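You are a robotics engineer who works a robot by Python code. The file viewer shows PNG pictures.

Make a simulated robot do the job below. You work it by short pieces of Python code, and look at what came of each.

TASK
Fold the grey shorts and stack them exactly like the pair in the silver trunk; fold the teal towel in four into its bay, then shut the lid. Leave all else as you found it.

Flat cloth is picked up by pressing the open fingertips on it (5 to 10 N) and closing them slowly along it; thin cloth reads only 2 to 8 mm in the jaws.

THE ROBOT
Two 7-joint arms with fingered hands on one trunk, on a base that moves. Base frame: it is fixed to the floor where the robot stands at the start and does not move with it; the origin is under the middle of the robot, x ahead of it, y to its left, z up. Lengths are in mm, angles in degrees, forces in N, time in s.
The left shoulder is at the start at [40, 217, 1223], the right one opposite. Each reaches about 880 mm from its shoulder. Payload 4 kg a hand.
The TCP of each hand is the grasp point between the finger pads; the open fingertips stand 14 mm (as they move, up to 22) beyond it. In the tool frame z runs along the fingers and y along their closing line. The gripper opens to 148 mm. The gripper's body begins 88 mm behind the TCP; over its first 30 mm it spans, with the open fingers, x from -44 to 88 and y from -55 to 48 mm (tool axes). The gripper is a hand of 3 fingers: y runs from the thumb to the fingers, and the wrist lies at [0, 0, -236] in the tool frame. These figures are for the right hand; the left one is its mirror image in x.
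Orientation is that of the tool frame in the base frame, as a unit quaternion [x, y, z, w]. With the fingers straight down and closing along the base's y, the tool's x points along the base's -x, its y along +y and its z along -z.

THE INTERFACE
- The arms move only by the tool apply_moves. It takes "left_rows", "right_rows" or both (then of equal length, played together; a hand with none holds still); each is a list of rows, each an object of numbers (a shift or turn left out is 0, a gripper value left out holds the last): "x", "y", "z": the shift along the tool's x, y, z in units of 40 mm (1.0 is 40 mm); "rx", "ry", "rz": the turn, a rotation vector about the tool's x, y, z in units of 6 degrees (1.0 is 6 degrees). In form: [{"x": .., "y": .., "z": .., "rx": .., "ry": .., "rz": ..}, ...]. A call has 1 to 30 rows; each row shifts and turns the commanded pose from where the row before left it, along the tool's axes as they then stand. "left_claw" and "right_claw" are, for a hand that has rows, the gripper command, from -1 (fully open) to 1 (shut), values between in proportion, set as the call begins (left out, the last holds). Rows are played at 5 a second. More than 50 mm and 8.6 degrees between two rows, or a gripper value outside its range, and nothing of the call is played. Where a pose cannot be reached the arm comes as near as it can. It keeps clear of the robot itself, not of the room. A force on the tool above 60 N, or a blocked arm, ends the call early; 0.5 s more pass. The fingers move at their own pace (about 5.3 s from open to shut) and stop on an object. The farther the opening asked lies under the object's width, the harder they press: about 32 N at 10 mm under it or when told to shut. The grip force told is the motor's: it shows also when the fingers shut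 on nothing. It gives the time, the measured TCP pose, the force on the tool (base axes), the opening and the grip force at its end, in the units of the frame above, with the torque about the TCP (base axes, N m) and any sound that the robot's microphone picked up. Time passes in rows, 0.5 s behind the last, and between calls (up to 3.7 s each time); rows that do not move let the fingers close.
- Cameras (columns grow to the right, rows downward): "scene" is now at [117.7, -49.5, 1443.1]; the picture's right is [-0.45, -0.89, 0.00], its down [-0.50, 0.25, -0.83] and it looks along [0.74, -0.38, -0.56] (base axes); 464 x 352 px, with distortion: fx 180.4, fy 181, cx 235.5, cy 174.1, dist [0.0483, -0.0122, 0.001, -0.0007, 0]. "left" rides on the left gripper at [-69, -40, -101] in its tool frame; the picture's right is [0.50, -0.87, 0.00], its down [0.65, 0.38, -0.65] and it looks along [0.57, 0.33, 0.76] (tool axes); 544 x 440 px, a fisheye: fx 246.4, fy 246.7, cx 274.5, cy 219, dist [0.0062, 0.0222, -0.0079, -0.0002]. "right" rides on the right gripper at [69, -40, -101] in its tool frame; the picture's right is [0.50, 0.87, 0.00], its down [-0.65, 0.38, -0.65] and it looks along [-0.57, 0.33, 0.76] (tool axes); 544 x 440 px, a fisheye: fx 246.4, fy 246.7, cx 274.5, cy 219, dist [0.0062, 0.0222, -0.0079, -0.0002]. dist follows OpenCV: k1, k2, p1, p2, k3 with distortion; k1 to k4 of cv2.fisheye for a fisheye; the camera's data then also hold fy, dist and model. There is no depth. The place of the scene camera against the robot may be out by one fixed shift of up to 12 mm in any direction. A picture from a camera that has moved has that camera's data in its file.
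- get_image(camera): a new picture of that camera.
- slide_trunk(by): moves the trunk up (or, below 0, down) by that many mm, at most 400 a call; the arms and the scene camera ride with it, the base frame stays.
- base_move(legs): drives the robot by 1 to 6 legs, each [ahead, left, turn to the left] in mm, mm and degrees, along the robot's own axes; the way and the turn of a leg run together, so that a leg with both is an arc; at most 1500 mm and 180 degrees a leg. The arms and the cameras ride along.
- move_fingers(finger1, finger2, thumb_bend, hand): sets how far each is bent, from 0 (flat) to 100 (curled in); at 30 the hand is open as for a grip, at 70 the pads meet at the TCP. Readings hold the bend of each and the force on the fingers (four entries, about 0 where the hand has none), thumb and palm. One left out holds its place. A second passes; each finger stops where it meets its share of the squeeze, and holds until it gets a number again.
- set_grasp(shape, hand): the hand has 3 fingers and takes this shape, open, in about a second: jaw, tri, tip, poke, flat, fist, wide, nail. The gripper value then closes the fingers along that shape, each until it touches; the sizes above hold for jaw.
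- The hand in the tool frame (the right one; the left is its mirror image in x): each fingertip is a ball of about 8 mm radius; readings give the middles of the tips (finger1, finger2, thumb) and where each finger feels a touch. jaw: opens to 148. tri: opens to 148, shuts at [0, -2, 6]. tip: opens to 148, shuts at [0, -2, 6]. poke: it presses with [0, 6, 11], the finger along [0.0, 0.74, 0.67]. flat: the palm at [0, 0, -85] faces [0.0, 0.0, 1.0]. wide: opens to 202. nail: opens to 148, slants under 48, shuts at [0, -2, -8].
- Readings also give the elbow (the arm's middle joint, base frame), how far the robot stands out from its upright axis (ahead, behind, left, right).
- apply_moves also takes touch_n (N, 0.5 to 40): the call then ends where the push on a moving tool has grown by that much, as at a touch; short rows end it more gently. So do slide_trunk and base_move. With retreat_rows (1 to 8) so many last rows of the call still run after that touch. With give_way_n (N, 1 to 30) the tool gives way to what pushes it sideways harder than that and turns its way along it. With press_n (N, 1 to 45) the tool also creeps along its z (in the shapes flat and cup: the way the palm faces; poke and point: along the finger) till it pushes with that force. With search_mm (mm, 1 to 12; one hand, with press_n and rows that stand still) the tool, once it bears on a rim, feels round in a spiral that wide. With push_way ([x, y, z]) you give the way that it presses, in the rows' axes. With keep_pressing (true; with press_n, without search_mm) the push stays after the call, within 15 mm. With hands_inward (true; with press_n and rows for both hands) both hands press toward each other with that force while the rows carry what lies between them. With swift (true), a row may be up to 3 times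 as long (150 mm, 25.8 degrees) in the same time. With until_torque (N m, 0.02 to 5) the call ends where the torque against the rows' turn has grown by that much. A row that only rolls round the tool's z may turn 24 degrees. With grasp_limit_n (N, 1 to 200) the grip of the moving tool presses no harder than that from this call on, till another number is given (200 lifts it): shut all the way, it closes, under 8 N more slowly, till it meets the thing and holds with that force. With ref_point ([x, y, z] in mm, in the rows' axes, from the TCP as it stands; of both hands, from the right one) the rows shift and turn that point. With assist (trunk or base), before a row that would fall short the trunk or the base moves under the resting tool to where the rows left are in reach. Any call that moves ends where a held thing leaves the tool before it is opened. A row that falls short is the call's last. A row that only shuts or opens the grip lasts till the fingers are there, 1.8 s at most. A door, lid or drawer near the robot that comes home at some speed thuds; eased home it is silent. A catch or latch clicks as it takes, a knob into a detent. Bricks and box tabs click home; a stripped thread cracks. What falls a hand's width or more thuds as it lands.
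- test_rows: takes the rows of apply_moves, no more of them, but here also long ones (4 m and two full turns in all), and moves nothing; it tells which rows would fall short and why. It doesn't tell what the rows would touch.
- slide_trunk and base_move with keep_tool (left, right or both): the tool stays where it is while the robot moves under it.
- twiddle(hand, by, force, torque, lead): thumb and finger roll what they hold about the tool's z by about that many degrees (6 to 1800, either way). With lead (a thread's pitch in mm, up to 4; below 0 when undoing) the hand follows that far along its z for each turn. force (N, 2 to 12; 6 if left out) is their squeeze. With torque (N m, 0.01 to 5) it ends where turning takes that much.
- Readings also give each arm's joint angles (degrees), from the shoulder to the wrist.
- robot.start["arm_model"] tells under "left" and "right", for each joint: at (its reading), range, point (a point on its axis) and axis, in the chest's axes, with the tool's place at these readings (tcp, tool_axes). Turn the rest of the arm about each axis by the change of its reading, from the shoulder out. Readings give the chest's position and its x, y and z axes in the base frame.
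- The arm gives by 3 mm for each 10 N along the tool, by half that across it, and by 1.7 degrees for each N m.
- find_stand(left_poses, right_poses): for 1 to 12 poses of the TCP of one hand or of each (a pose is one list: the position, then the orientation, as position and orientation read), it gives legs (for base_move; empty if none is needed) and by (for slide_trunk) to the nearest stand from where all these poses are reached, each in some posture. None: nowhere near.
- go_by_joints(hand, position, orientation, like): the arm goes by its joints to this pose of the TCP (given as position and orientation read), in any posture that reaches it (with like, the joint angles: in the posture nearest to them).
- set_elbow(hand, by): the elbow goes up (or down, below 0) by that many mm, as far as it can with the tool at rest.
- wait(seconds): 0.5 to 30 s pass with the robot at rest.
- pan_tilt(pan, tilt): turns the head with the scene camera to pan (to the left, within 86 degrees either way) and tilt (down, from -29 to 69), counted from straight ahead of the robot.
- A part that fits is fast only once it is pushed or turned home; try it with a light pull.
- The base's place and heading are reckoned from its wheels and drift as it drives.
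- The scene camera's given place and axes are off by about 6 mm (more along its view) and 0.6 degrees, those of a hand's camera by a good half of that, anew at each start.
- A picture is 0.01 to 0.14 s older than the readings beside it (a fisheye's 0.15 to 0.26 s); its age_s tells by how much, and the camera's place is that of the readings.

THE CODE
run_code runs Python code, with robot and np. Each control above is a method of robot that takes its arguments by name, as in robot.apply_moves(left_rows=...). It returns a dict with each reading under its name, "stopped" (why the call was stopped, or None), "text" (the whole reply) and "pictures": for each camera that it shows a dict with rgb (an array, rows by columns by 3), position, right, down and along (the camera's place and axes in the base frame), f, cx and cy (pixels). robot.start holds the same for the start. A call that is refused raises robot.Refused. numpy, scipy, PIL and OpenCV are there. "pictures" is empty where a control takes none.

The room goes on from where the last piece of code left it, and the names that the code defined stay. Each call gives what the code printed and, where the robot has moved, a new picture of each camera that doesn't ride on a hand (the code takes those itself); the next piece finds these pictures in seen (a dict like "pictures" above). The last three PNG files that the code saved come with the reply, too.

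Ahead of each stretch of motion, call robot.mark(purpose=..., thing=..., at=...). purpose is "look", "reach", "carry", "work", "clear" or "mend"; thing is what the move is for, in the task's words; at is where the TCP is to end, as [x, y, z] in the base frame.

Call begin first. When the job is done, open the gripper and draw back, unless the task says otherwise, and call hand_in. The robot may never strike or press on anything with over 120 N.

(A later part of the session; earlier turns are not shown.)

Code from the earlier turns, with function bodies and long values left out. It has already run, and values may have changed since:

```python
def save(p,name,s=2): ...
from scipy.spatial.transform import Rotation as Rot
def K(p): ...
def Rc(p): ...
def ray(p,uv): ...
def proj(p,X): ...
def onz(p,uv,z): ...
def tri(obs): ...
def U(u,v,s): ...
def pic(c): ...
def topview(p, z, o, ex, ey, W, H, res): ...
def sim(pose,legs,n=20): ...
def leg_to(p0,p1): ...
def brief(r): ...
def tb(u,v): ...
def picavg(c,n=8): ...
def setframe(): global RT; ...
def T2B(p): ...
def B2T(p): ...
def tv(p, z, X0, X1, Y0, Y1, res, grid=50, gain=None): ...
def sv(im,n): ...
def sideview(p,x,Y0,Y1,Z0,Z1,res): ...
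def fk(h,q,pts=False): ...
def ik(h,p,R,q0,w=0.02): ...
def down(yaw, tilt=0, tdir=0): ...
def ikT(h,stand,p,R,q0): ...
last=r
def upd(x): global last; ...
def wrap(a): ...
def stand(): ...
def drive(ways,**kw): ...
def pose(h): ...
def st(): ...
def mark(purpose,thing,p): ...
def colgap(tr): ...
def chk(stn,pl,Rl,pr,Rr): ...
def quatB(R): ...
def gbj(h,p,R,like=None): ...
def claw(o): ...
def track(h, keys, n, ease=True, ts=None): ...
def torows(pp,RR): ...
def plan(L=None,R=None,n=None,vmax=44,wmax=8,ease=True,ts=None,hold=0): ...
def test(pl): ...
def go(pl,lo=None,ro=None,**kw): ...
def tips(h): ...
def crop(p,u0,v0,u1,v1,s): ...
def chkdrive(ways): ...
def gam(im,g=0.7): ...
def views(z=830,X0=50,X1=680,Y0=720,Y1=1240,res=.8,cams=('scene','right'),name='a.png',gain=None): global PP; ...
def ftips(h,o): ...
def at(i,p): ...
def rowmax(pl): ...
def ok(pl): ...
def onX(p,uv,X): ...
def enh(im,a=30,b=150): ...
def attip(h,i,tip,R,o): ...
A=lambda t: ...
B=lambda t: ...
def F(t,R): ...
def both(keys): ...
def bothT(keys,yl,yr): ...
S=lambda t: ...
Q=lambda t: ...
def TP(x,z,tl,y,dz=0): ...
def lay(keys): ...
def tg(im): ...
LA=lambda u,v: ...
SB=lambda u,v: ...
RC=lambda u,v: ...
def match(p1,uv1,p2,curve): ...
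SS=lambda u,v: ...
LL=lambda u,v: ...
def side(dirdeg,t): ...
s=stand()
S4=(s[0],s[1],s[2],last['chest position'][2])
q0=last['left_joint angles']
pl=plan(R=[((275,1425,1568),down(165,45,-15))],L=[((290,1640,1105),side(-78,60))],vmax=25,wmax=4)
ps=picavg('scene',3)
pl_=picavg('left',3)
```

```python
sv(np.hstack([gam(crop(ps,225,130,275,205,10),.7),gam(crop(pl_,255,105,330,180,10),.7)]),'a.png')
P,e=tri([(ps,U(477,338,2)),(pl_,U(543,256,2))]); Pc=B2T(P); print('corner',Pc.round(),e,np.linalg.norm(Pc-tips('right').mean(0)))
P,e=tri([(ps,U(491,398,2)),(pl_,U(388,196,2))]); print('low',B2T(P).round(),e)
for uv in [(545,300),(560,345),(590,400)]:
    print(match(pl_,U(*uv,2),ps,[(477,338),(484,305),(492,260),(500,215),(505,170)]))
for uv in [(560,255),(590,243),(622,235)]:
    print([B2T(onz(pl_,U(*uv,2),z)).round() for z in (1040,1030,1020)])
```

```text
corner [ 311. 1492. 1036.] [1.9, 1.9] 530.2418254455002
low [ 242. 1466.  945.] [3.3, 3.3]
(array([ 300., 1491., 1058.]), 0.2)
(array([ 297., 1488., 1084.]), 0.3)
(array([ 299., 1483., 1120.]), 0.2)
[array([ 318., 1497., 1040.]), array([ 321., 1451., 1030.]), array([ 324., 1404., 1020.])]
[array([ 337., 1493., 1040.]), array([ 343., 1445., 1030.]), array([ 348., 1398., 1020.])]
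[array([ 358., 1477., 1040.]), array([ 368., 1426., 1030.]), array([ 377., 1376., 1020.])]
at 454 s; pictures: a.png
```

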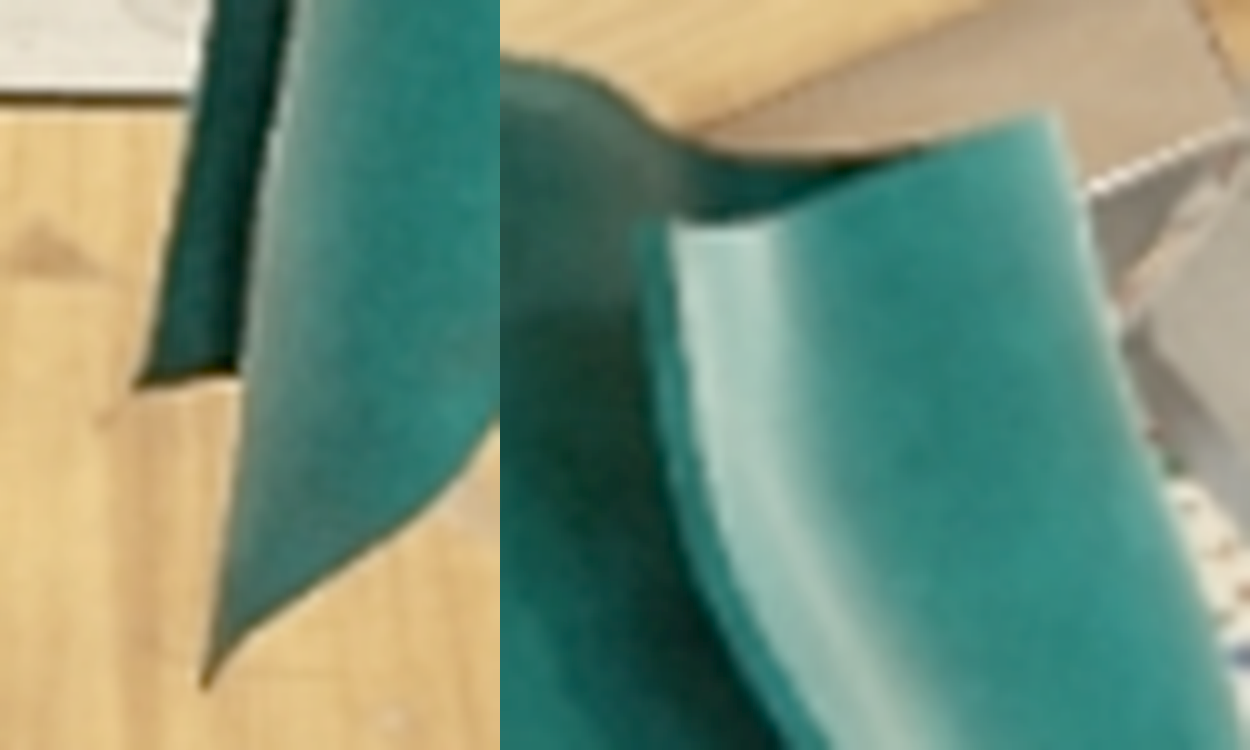

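```python
Rg=side(-76,68)
pt=np.array([307,1471,1056.])-Rg@[0,0,6.]
pl=plan(L=[(pt-Rg[:,2]*70,Rg),(pt,Rg)],vmax=22)
if ok(pl):
    mark('reach','teal towel',pt)
    go(pl,lo=62); st()
    pl_=picavg('left',2); ps=picavg('scene',3); save(pl_,'l.png',2); sv(gam(crop(ps,190,120,290,205,10),.7),'a.png')
```

```text
rows {'left_rows': 10} {'left_rows': (np.float64(21.6), np.float64(1.7))} 
t 456.4 stand [-257.2 1497.2    0.1] chest z 1318.7 sound None
left [ 305.3 1475.5 1058. ] z [0.23, -0.9, -0.37] yaw 194 F [-1.6 -0.6 -2.2] open 62.9 grip 0.2 q [71.0, 35.0, -92.0, 92.0, -56.0, 22.0, 23.0]
right [ 274.4 1424.8 1567.6] z [0.68, -0.18, -0.71] yaw 165 F [ 1.5 -0.   0.3] open 0.0 grip 31.9 q [146.0, 11.0, -96.0, 72.0, -126.0, 122.0, 28.0]
at 456 s; pictures: scene, l.png, a.png
```

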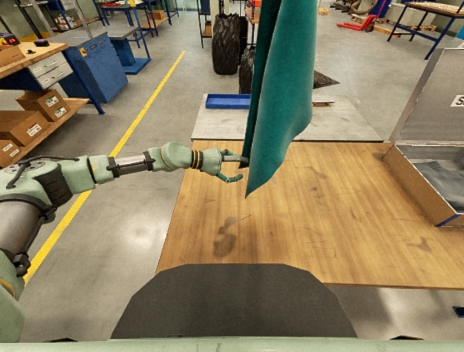

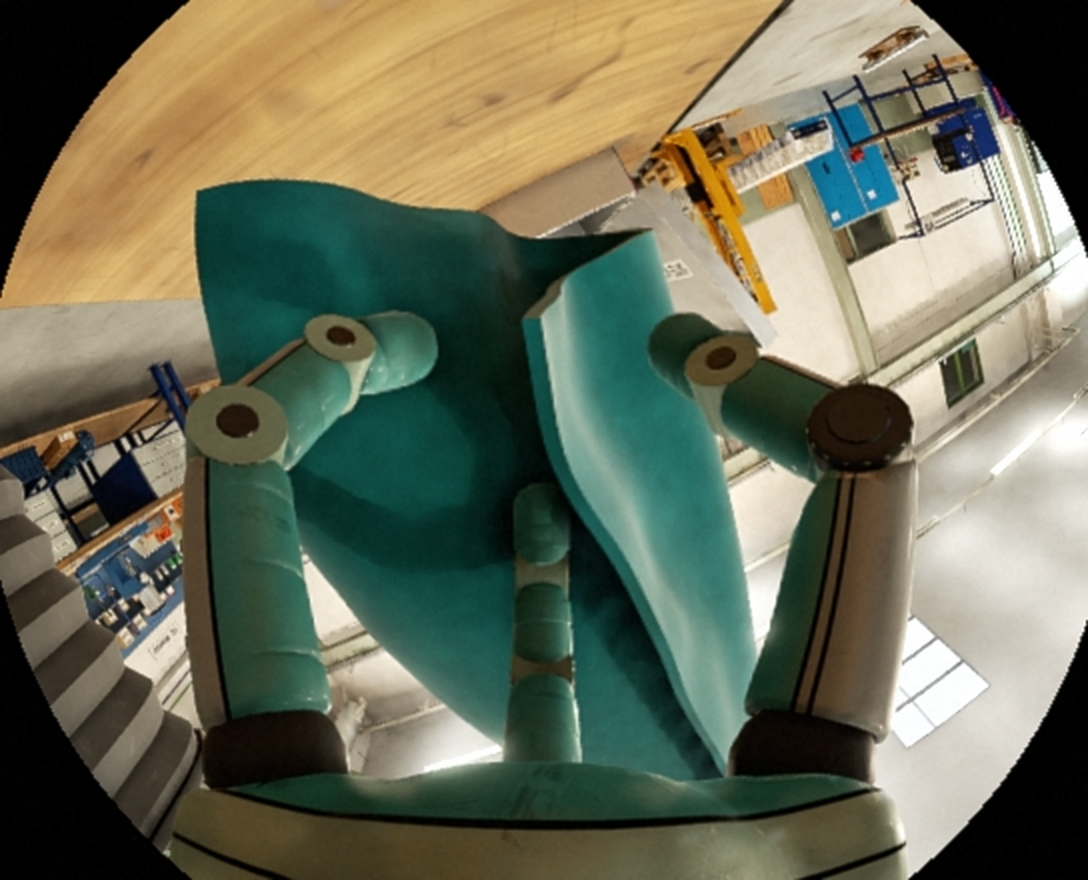

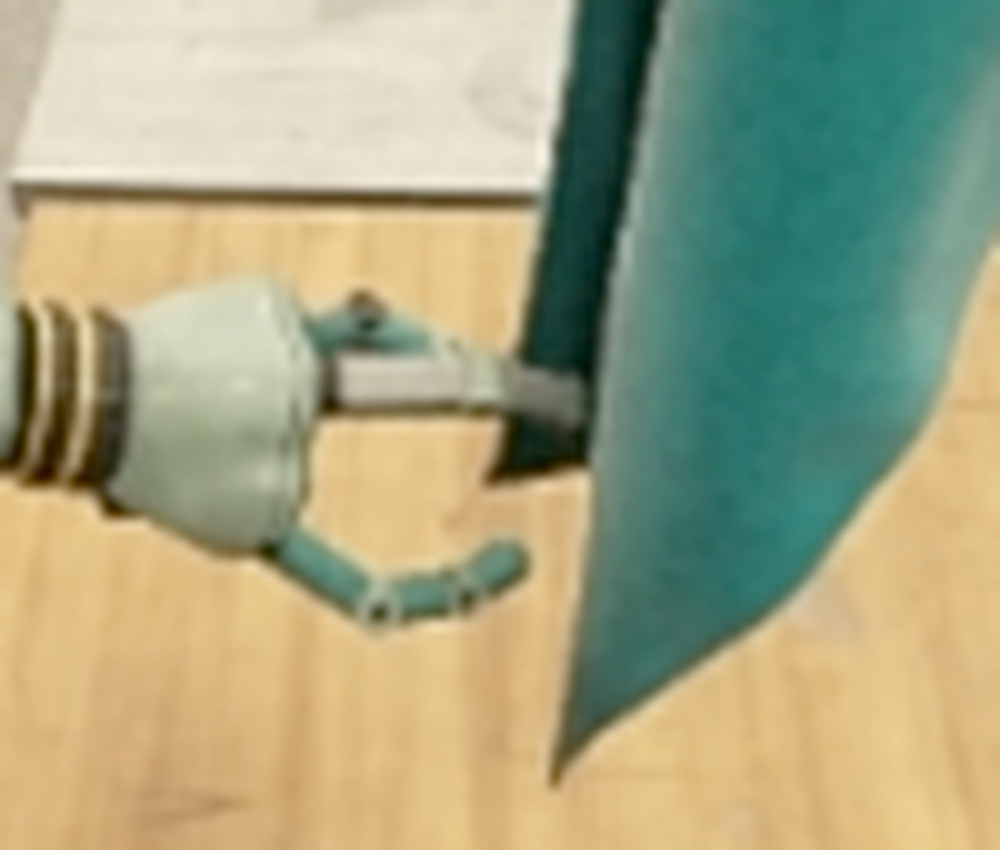

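```python
x=go({'left_rows':[{} for i in range(11)]},lo=0); print(x['left_bend'],x['left_opening'],x['left_finger_force'])
pl_=pic('left'); save(pl_,'l.png',1)
RLf=down(182,32,2); RRf=down(205,34,25)
pl=plan(L=[((290,1590,1130),side(-60,50)@Rot.from_euler('z',0,degrees=True).as_matrix()),((250,1670,1270),down(190,34,-30)),((210,1685,1400),RLf)],R=[((260,1345,1525),down(178,42,-2)),((235,1250,1460),down(192,38,12)),((210,1192,1400),RRf)],vmax=30,wmax=6)
kl=track('left',[((290,1590,1130),side(-60,50)),((250,1670,1270),down(190,34,-30)),((210,1685,1400),RLf)],len(pl['left_rows']))[0]
kr=track('right',[((260,1345,1525),down(178,42,-2)),((235,1250,1460),down(192,38,12)),((210,1192,1400),RRf)],len(pl['left_rows']))[0]
print(np.linalg.norm(kl-kr,axis=1).round())
print(ok(pl))
```

```text
[71.0, 70.0, 69.0] 0.0 32.1
[513. 507. 500. 492. 484. 477. 470. 464. 459. 457. 456. 456. 458. 460. 462. 466. 471. 477. 483. 488. 493.]
rows {'left_rows': 20, 'right_rows': 20} {'left_rows': (np.float64(26.8), np.float64(5.8)), 'right_rows': (np.float64(19.0), np.float64(2.6))} 
True
at 462 s; pictures: scene, l.png
```

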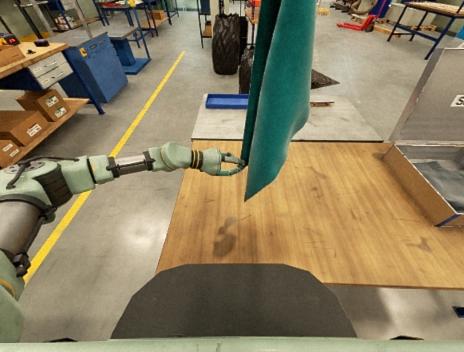

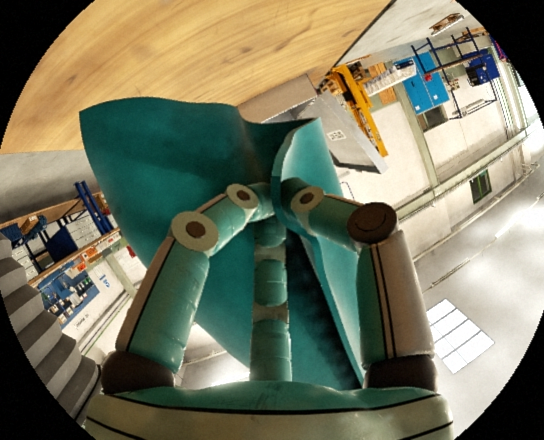

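```python
mark('work','teal towel',(210,1685,1200))
go(pl); upd(robot.slide_trunk(by=-195)); st()
ps=picavg('scene',2); pl_=picavg('left',2); pr=picavg('right',2)
save(ps,'s.png',2); save(pl_,'l.png',2); save(pr,'r.png',2)
```

```text
t 471.1 stand [-257.2 1497.2    0.1] chest z 1124.1 sound None
left [ 210.3 1685.7 1204.2] z [0.53, 0.01, -0.85] yaw 182 F [-0.3 -0.5 -1. ] open 0.0 grip 31.6 q [153.0, 38.0, -118.0, 113.0, -97.0, 89.0, 42.0]
right [ 210.6 1192.5 1205.5] z [0.51, 0.24, -0.83] yaw 205 F [ 0.2 -0.5  1.5] open 0.0 grip 32.2 q [130.0, 64.0, -87.0, 107.0, -108.0, 108.0, -11.0]
at 471 s; pictures: scene, s.png, l.png, r.png
```

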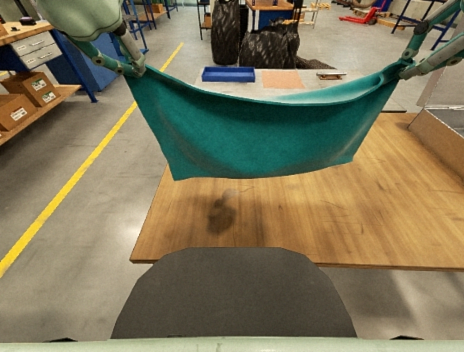

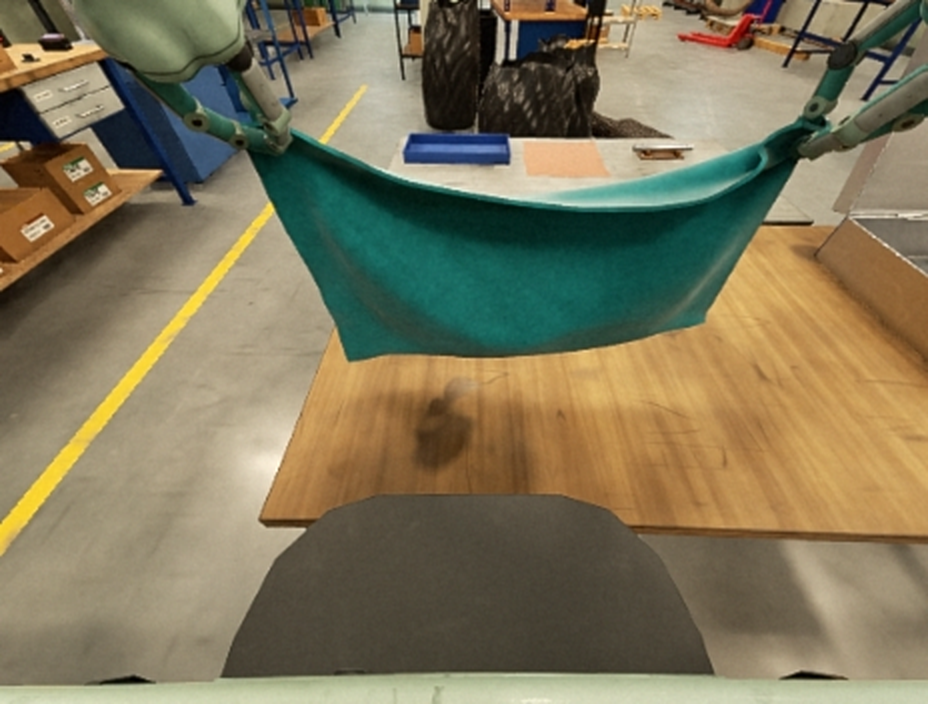

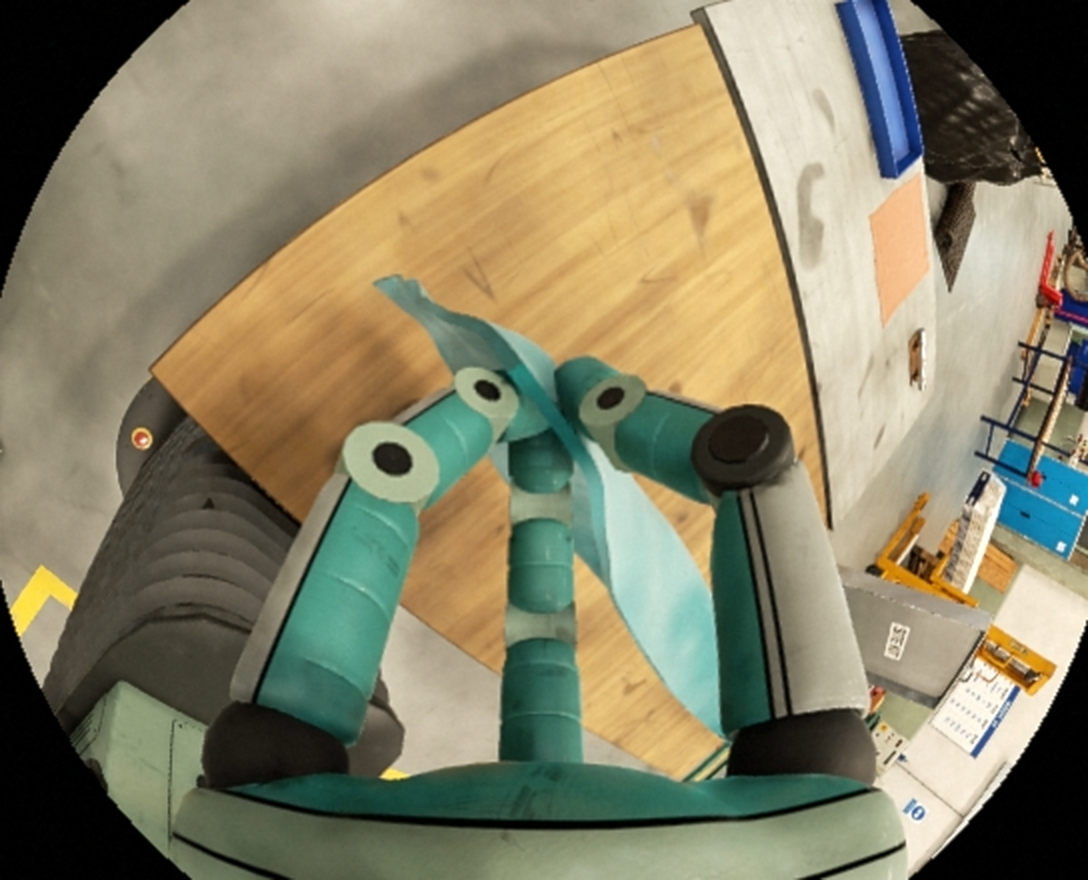

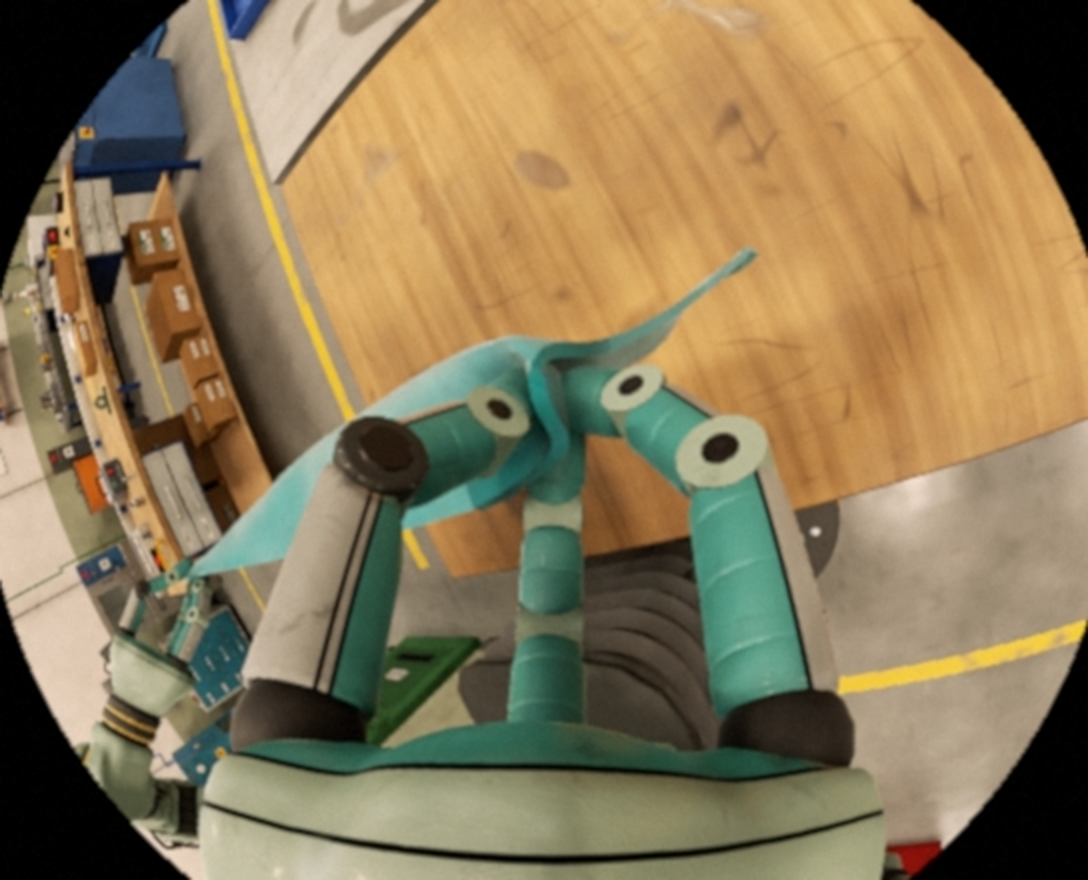

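```python
pL0,_=pose('left'); pR0,_=pose('right')
pl=plan(L=[(pL0+[0,11,0],None)],R=[(pR0+[0,-11,0],None)],n=5,ease=False)
x=go(pl,touch_n=3.5); st()
ps=picavg('scene',2); pl_=picavg('left',2); pr=picavg('right',2)
save(ps,'s.png',2); save(pl_,'l.png',2); save(pr,'r.png',2)
```

```text
t 472.9 stand [-257.2 1497.2    0.1] chest z 1124.1 sound None
left [ 210.5 1696.5 1204.2] z [0.53, 0.01, -0.85] yaw 182 F [ 0.1 -1.4 -1.1] open 0.0 grip 32.1 q [153.0, 40.0, -118.0, 113.0, -97.0, 90.0, 40.0]
right [ 210.8 1181.6 1204.5] z [0.51, 0.24, -0.83] yaw 205 F [0.2 0.6 1.1] open 0.0 grip 31.7 q [131.0, 65.0, -88.0, 106.0, -108.0, 109.0, -13.0]
at 474 s; pictures: scene, s.png, l.png, r.png
```

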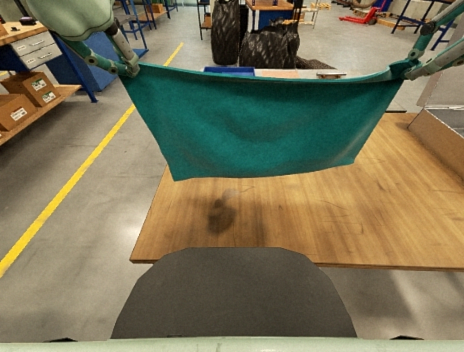

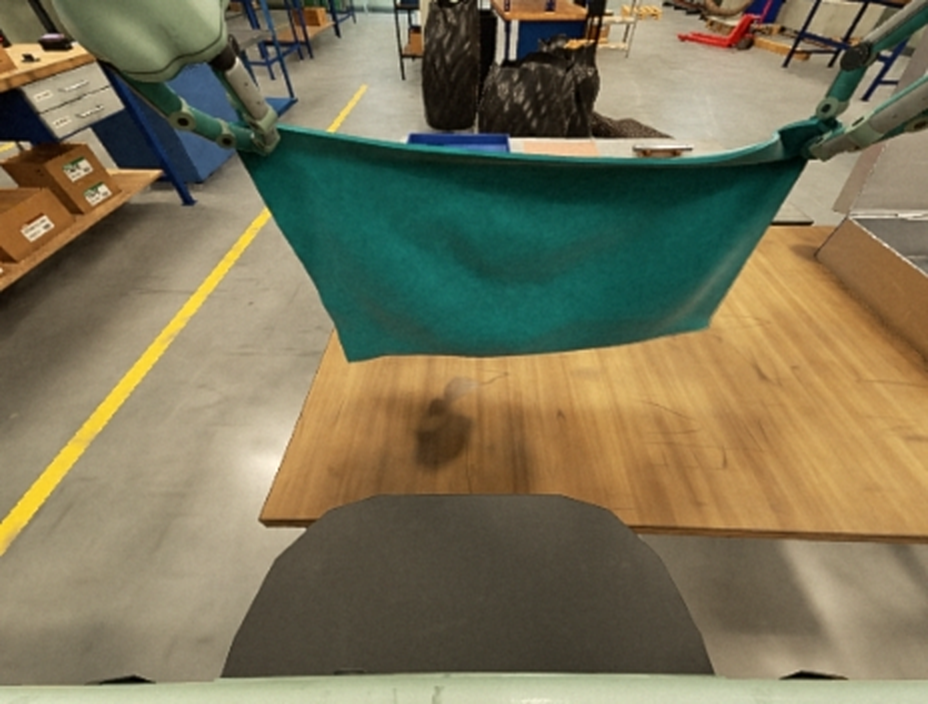

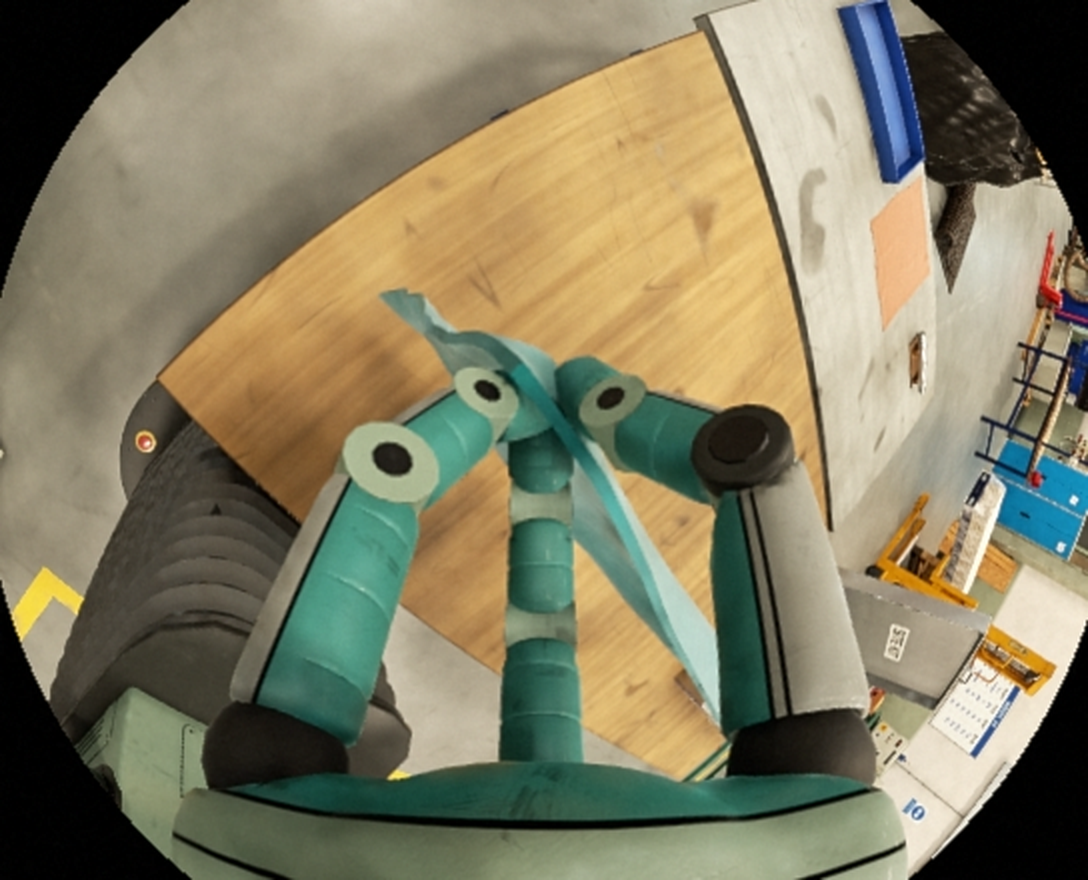

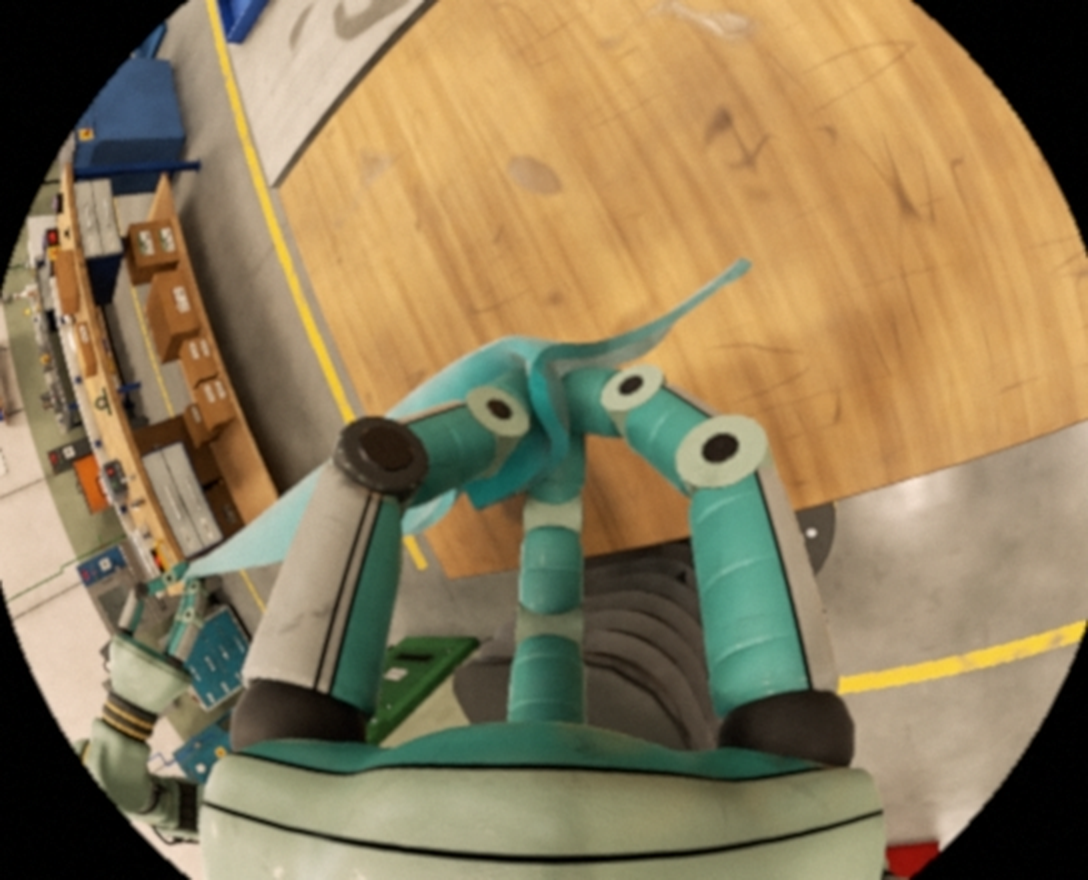

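```python
for nm,ob in [('BL',[(ps,U(348,362,2)),(pl_,U(380,294,2))]),('BR',[(ps,U(708,329,2)),(pr,U(746,263,2))])]:
    P,e=tri(ob); print(nm,B2T(P).round(),e)
print(tips('left').mean(0).round(),tips('right').mean(0).round())
for X in (200,215,230): print(X,[onX(ps,U(u,v,2),X).round().tolist() for u,v in [(430,355),(520,357),(620,345)]])
```

```text
BL [ 217. 1693.  887.] [2.3, 2.3]
BR [ 239. 1150.  937.] [1.7, 1.7]
[ 216. 1696. 1199.] [ 212. 1182. 1198.]
200 [[200.0, 1560.0, 925.0], [200.0, 1429.0, 921.0], [200.0, 1293.0, 947.0]]
215 [[215.0, 1562.0, 908.0], [215.0, 1426.0, 903.0], [215.0, 1283.0, 930.0]]
230 [[230.0, 1565.0, 890.0], [230.0, 1423.0, 886.0], [230.0, 1274.0, 914.0]]
at 474 s; pictures: none, as the robot has not moved
```

```python
def tp(x,y,z,R): return (np.array([x,y,z],float)-R@[0,0,6.],R)
yl,yr=1695,1184
pl=plan(L=[tp(x,yl,z,RLf) for x,z in [(232,1145),(275,1105),(340,1050),(425,985),(500,940)]],R=[tp(x,yr,z,RRf) for x,z in [(230,1105),(272,1063),(335,1010),(405,958),(465,925)]],ts=[.17,.34,.56,.8,1],vmax=26)
if ok(pl):
    mark('work','teal towel',(497,yl,945))
    go(pl); st()
    ps=picavg('scene',4); pl_=picavg('left',2); pr=picavg('right',2)
    save(pl_,'l.png',2); save(pr,'r.png',2)
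    sv(np.hstack([tv(p,824,150,550,1100,1780,1.0) for p in (ps,)]),'d.png')
```

```text
rows {'left_rows': 22, 'right_rows': 22} {'left_rows': (np.float64(25.1), np.float64(0.1)), 'right_rows': (np.float64(21.9), np.float64(0.1))} 
t 478.7 stand [-257.2 1497.2    0.1] chest z 1124.0 sound None
left [ 496.7 1696.6  944.8] z [0.53, 0.02, -0.85] yaw 182 F [-0.4 -1.5 -0.5] open 0.0 grip 32.5 q [105.0, 21.0, -120.0, 62.0, -106.0, 61.0, 30.0]
right [ 461.3 1182.6  929.8] z [0.5, 0.24, -0.83] yaw 205 F [0.6 0.5 1.4] open 0.0 grip 31.9 q [91.0, 44.0, -90.0, 66.0, -105.0, 66.0, -22.0]
at 479 s; pictures: scene, l.png, r.png, d.png
```

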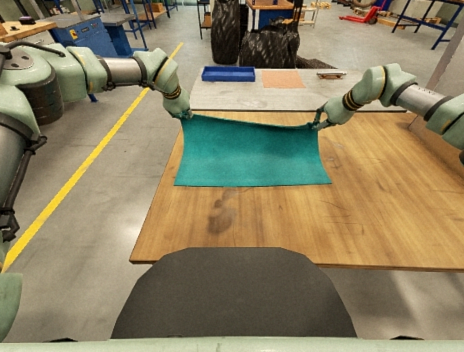

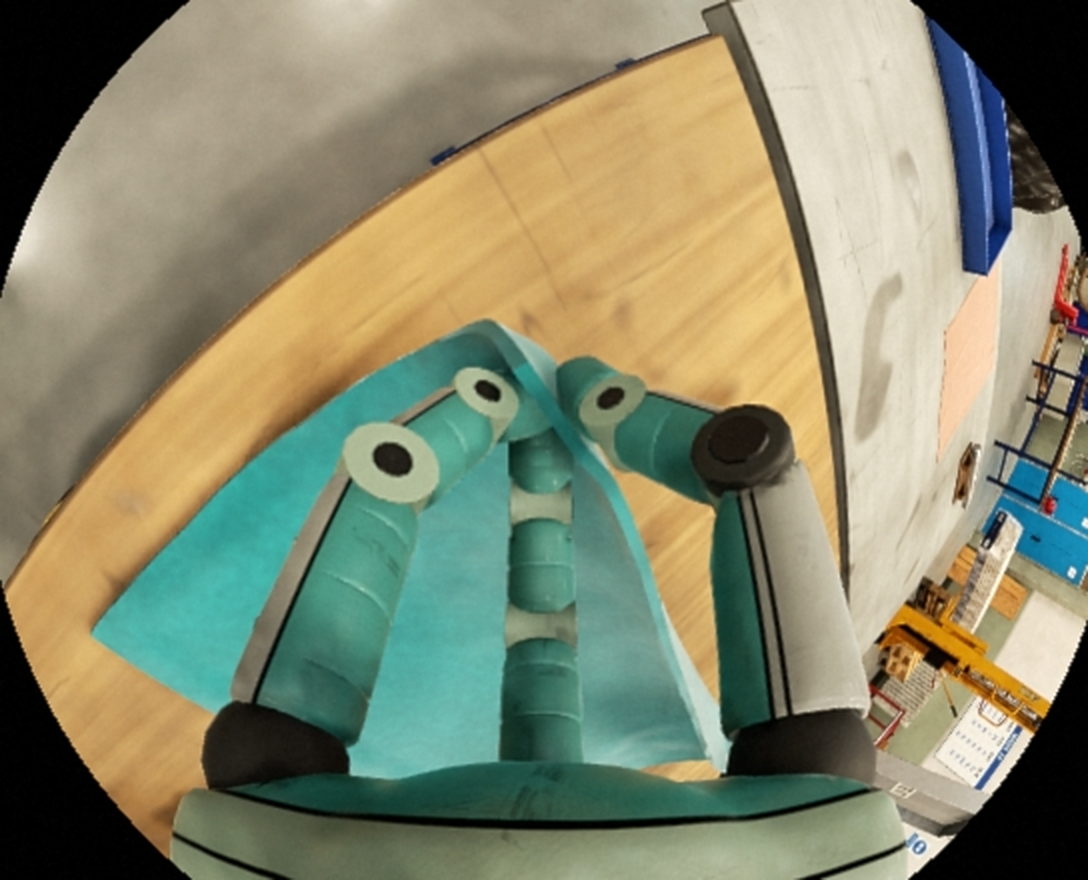

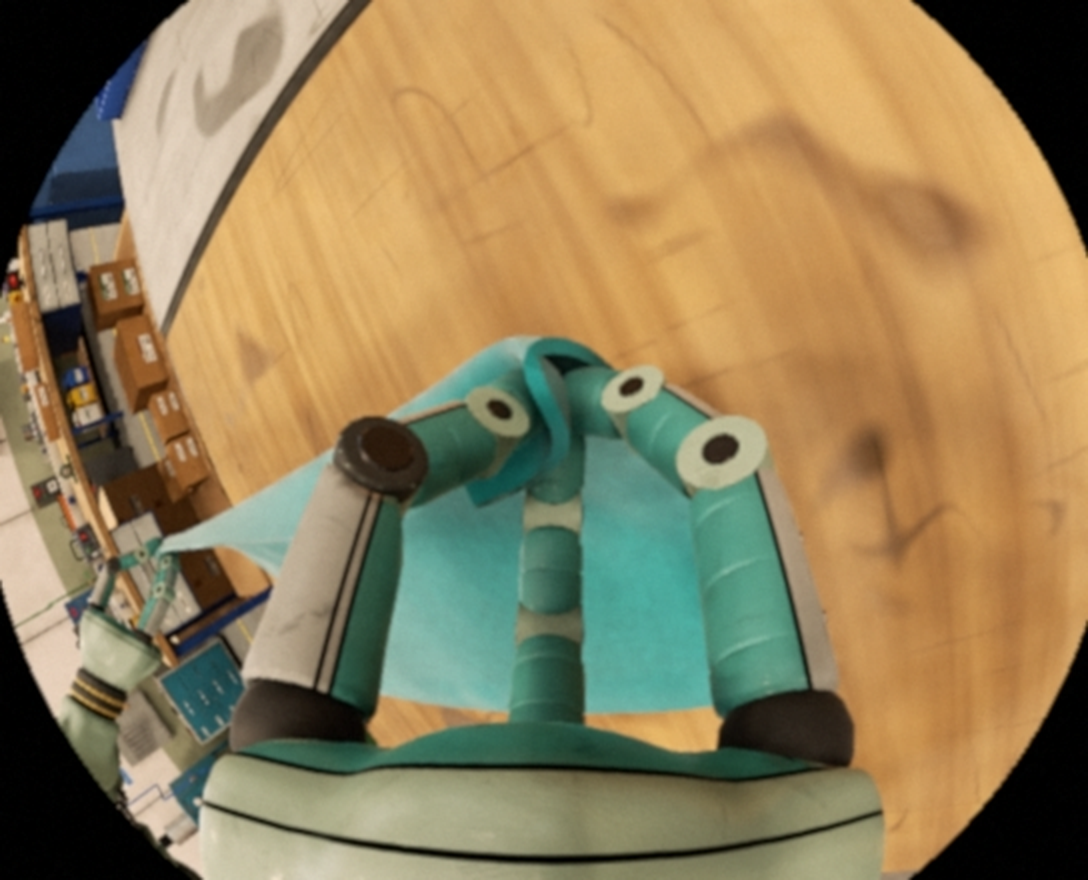

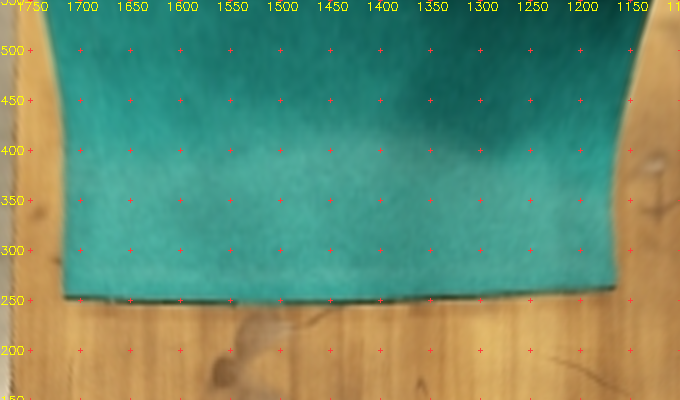

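```python
yl,yr=1696,1182
pl=plan(L=[tp(x,yl,z,RLf) for x,z in [(465,962),(410,975),(348,962),(298,922),(275,880),(270,858)]],R=[tp(x,yr,z,RRf) for x,z in [(445,932),(410,937),(368,927),(332,898),(314,870),(309,856)]],ts=[.14,.33,.55,.77,.93,1],vmax=20)
if ok(pl):
    mark('work','teal towel',(267,yl,863))
    go(pl); st()
    ps=picavg('scene',4); pl_=picavg('left',2); pr=picavg('right',2)
    save(pl_,'l.png',2); save(pr,'r.png',2)
    sv(np.vstack([tv(p,828,190,460,1100,1780,.8) for p in (ps,pl_,pr)]),'d.png')
```

```text
rows {'left_rows': 19, 'right_rows': 19} {'left_rows': (np.float64(19.7), np.float64(0.1)), 'right_rows': (np.float64(14.1), np.float64(0.1))} 
t 484.1 stand [-257.2 1497.3    0.1] chest z 1123.0 sound None
left [ 267.2 1693.7  863.2] z [0.53, 0.02, -0.85] yaw 182 F [-0.1 -0.9 -0.6] open 0.0 grip 32.5 q [111.0, 37.0, -131.0, 124.0, -149.0, 71.0, 85.0]
right [ 305.8 1179.8  860.2] z [0.51, 0.24, -0.83] yaw 205 F [0.3 0.3 1.5] open 0.0 grip 31.7 q [85.0, 66.0, -96.0, 108.0, -123.0, 56.0, 8.0]
at 484 s; pictures: scene, l.png, r.png, d.png
```

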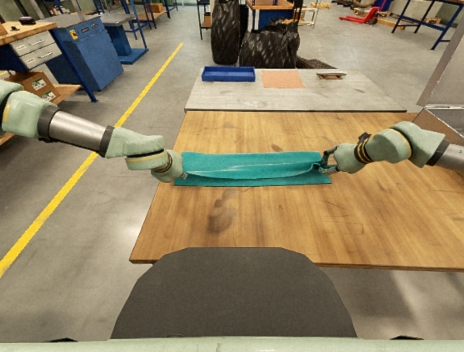

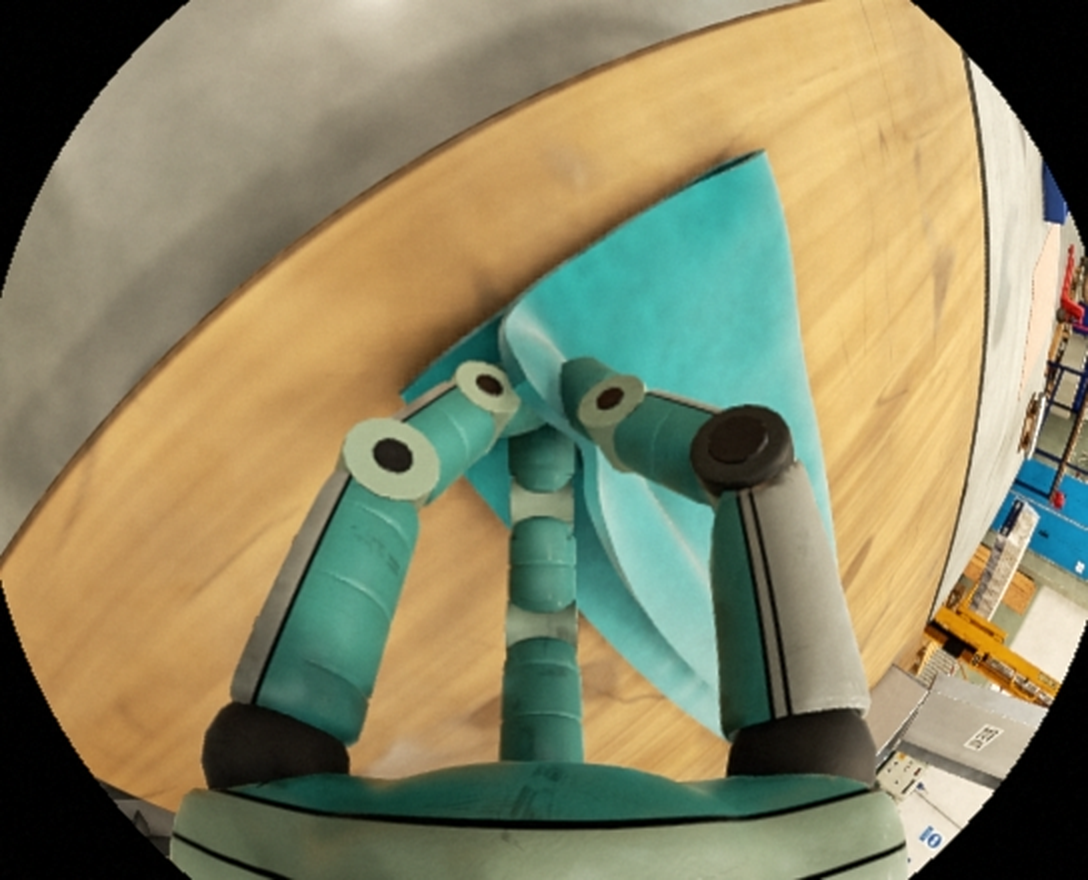

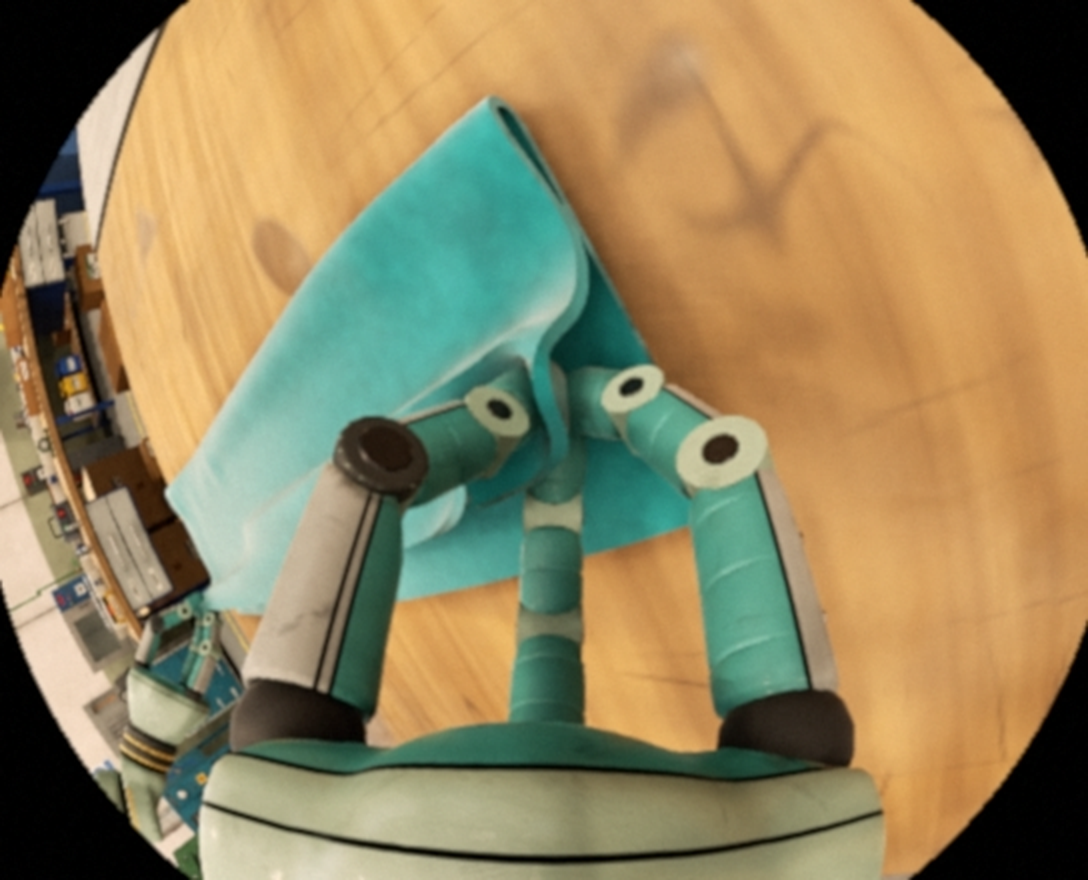

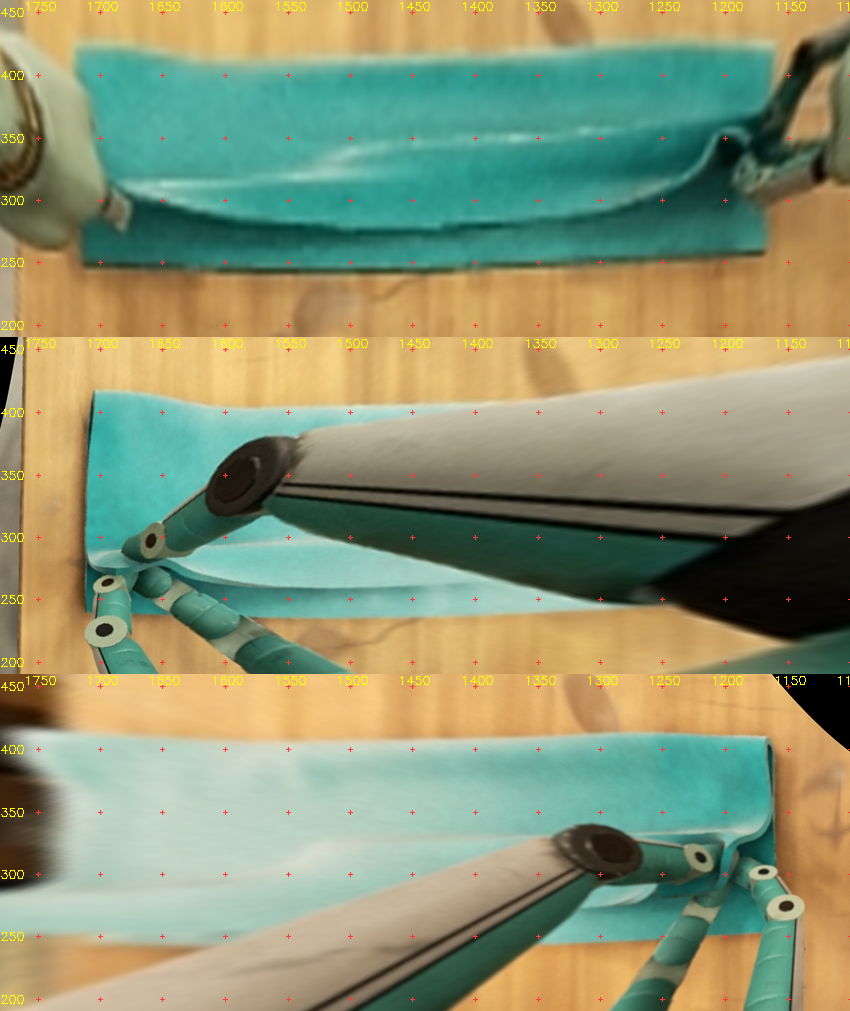

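```python
pl=plan(L=[tp(258,1697,852,RLf),tp(256,1697,842,RLf)],R=[tp(305,1180,850,RRf),tp(304,1179,842,RRf)],n=5)
if ok(pl):
    go(pl)
    mark('clear','teal towel',(200,1700,960))
    go({'left_rows':[{} for i in range(7)],'right_rows':[{} for i in range(7)]},lo=50,ro=50); st()
    ps=picavg('scene',4); pl_=picavg('left',2); pr=picavg('right',2)
    save(pl_,'l.png',2); save(pr,'r.png',2)
    sv(np.vstack([tv(p,828,190,460,1100,1780,.8) for p in (ps,pl_,pr)]),'d.png')
```

```text
rows {'left_rows': 5, 'right_rows': 5} {'left_rows': (np.float64(6.0), np.float64(0.1)), 'right_rows': (np.float64(3.5), np.float64(0.1))} 
t 488.6 stand [-257.2 1497.2    0.1] chest z 1123.4 sound None
left [ 253.3 1698.2  846.5] z [0.53, 0.01, -0.85] yaw 182 F [-0.1 -0.8  0. ] open 50.2 grip 0.0 q [107.0, 39.0, -129.0, 127.0, -154.0, 74.0, 84.0]
right [ 300.9 1178.1  847.5] z [0.51, 0.24, -0.83] yaw 205 F [ 0.8 -1.3  3.4] open 51.0 grip 0.0 q [83.0, 66.0, -96.0, 108.0, -125.0, 55.0, 9.0]
at 489 s; pictures: scene, l.png, r.png, d.png
```

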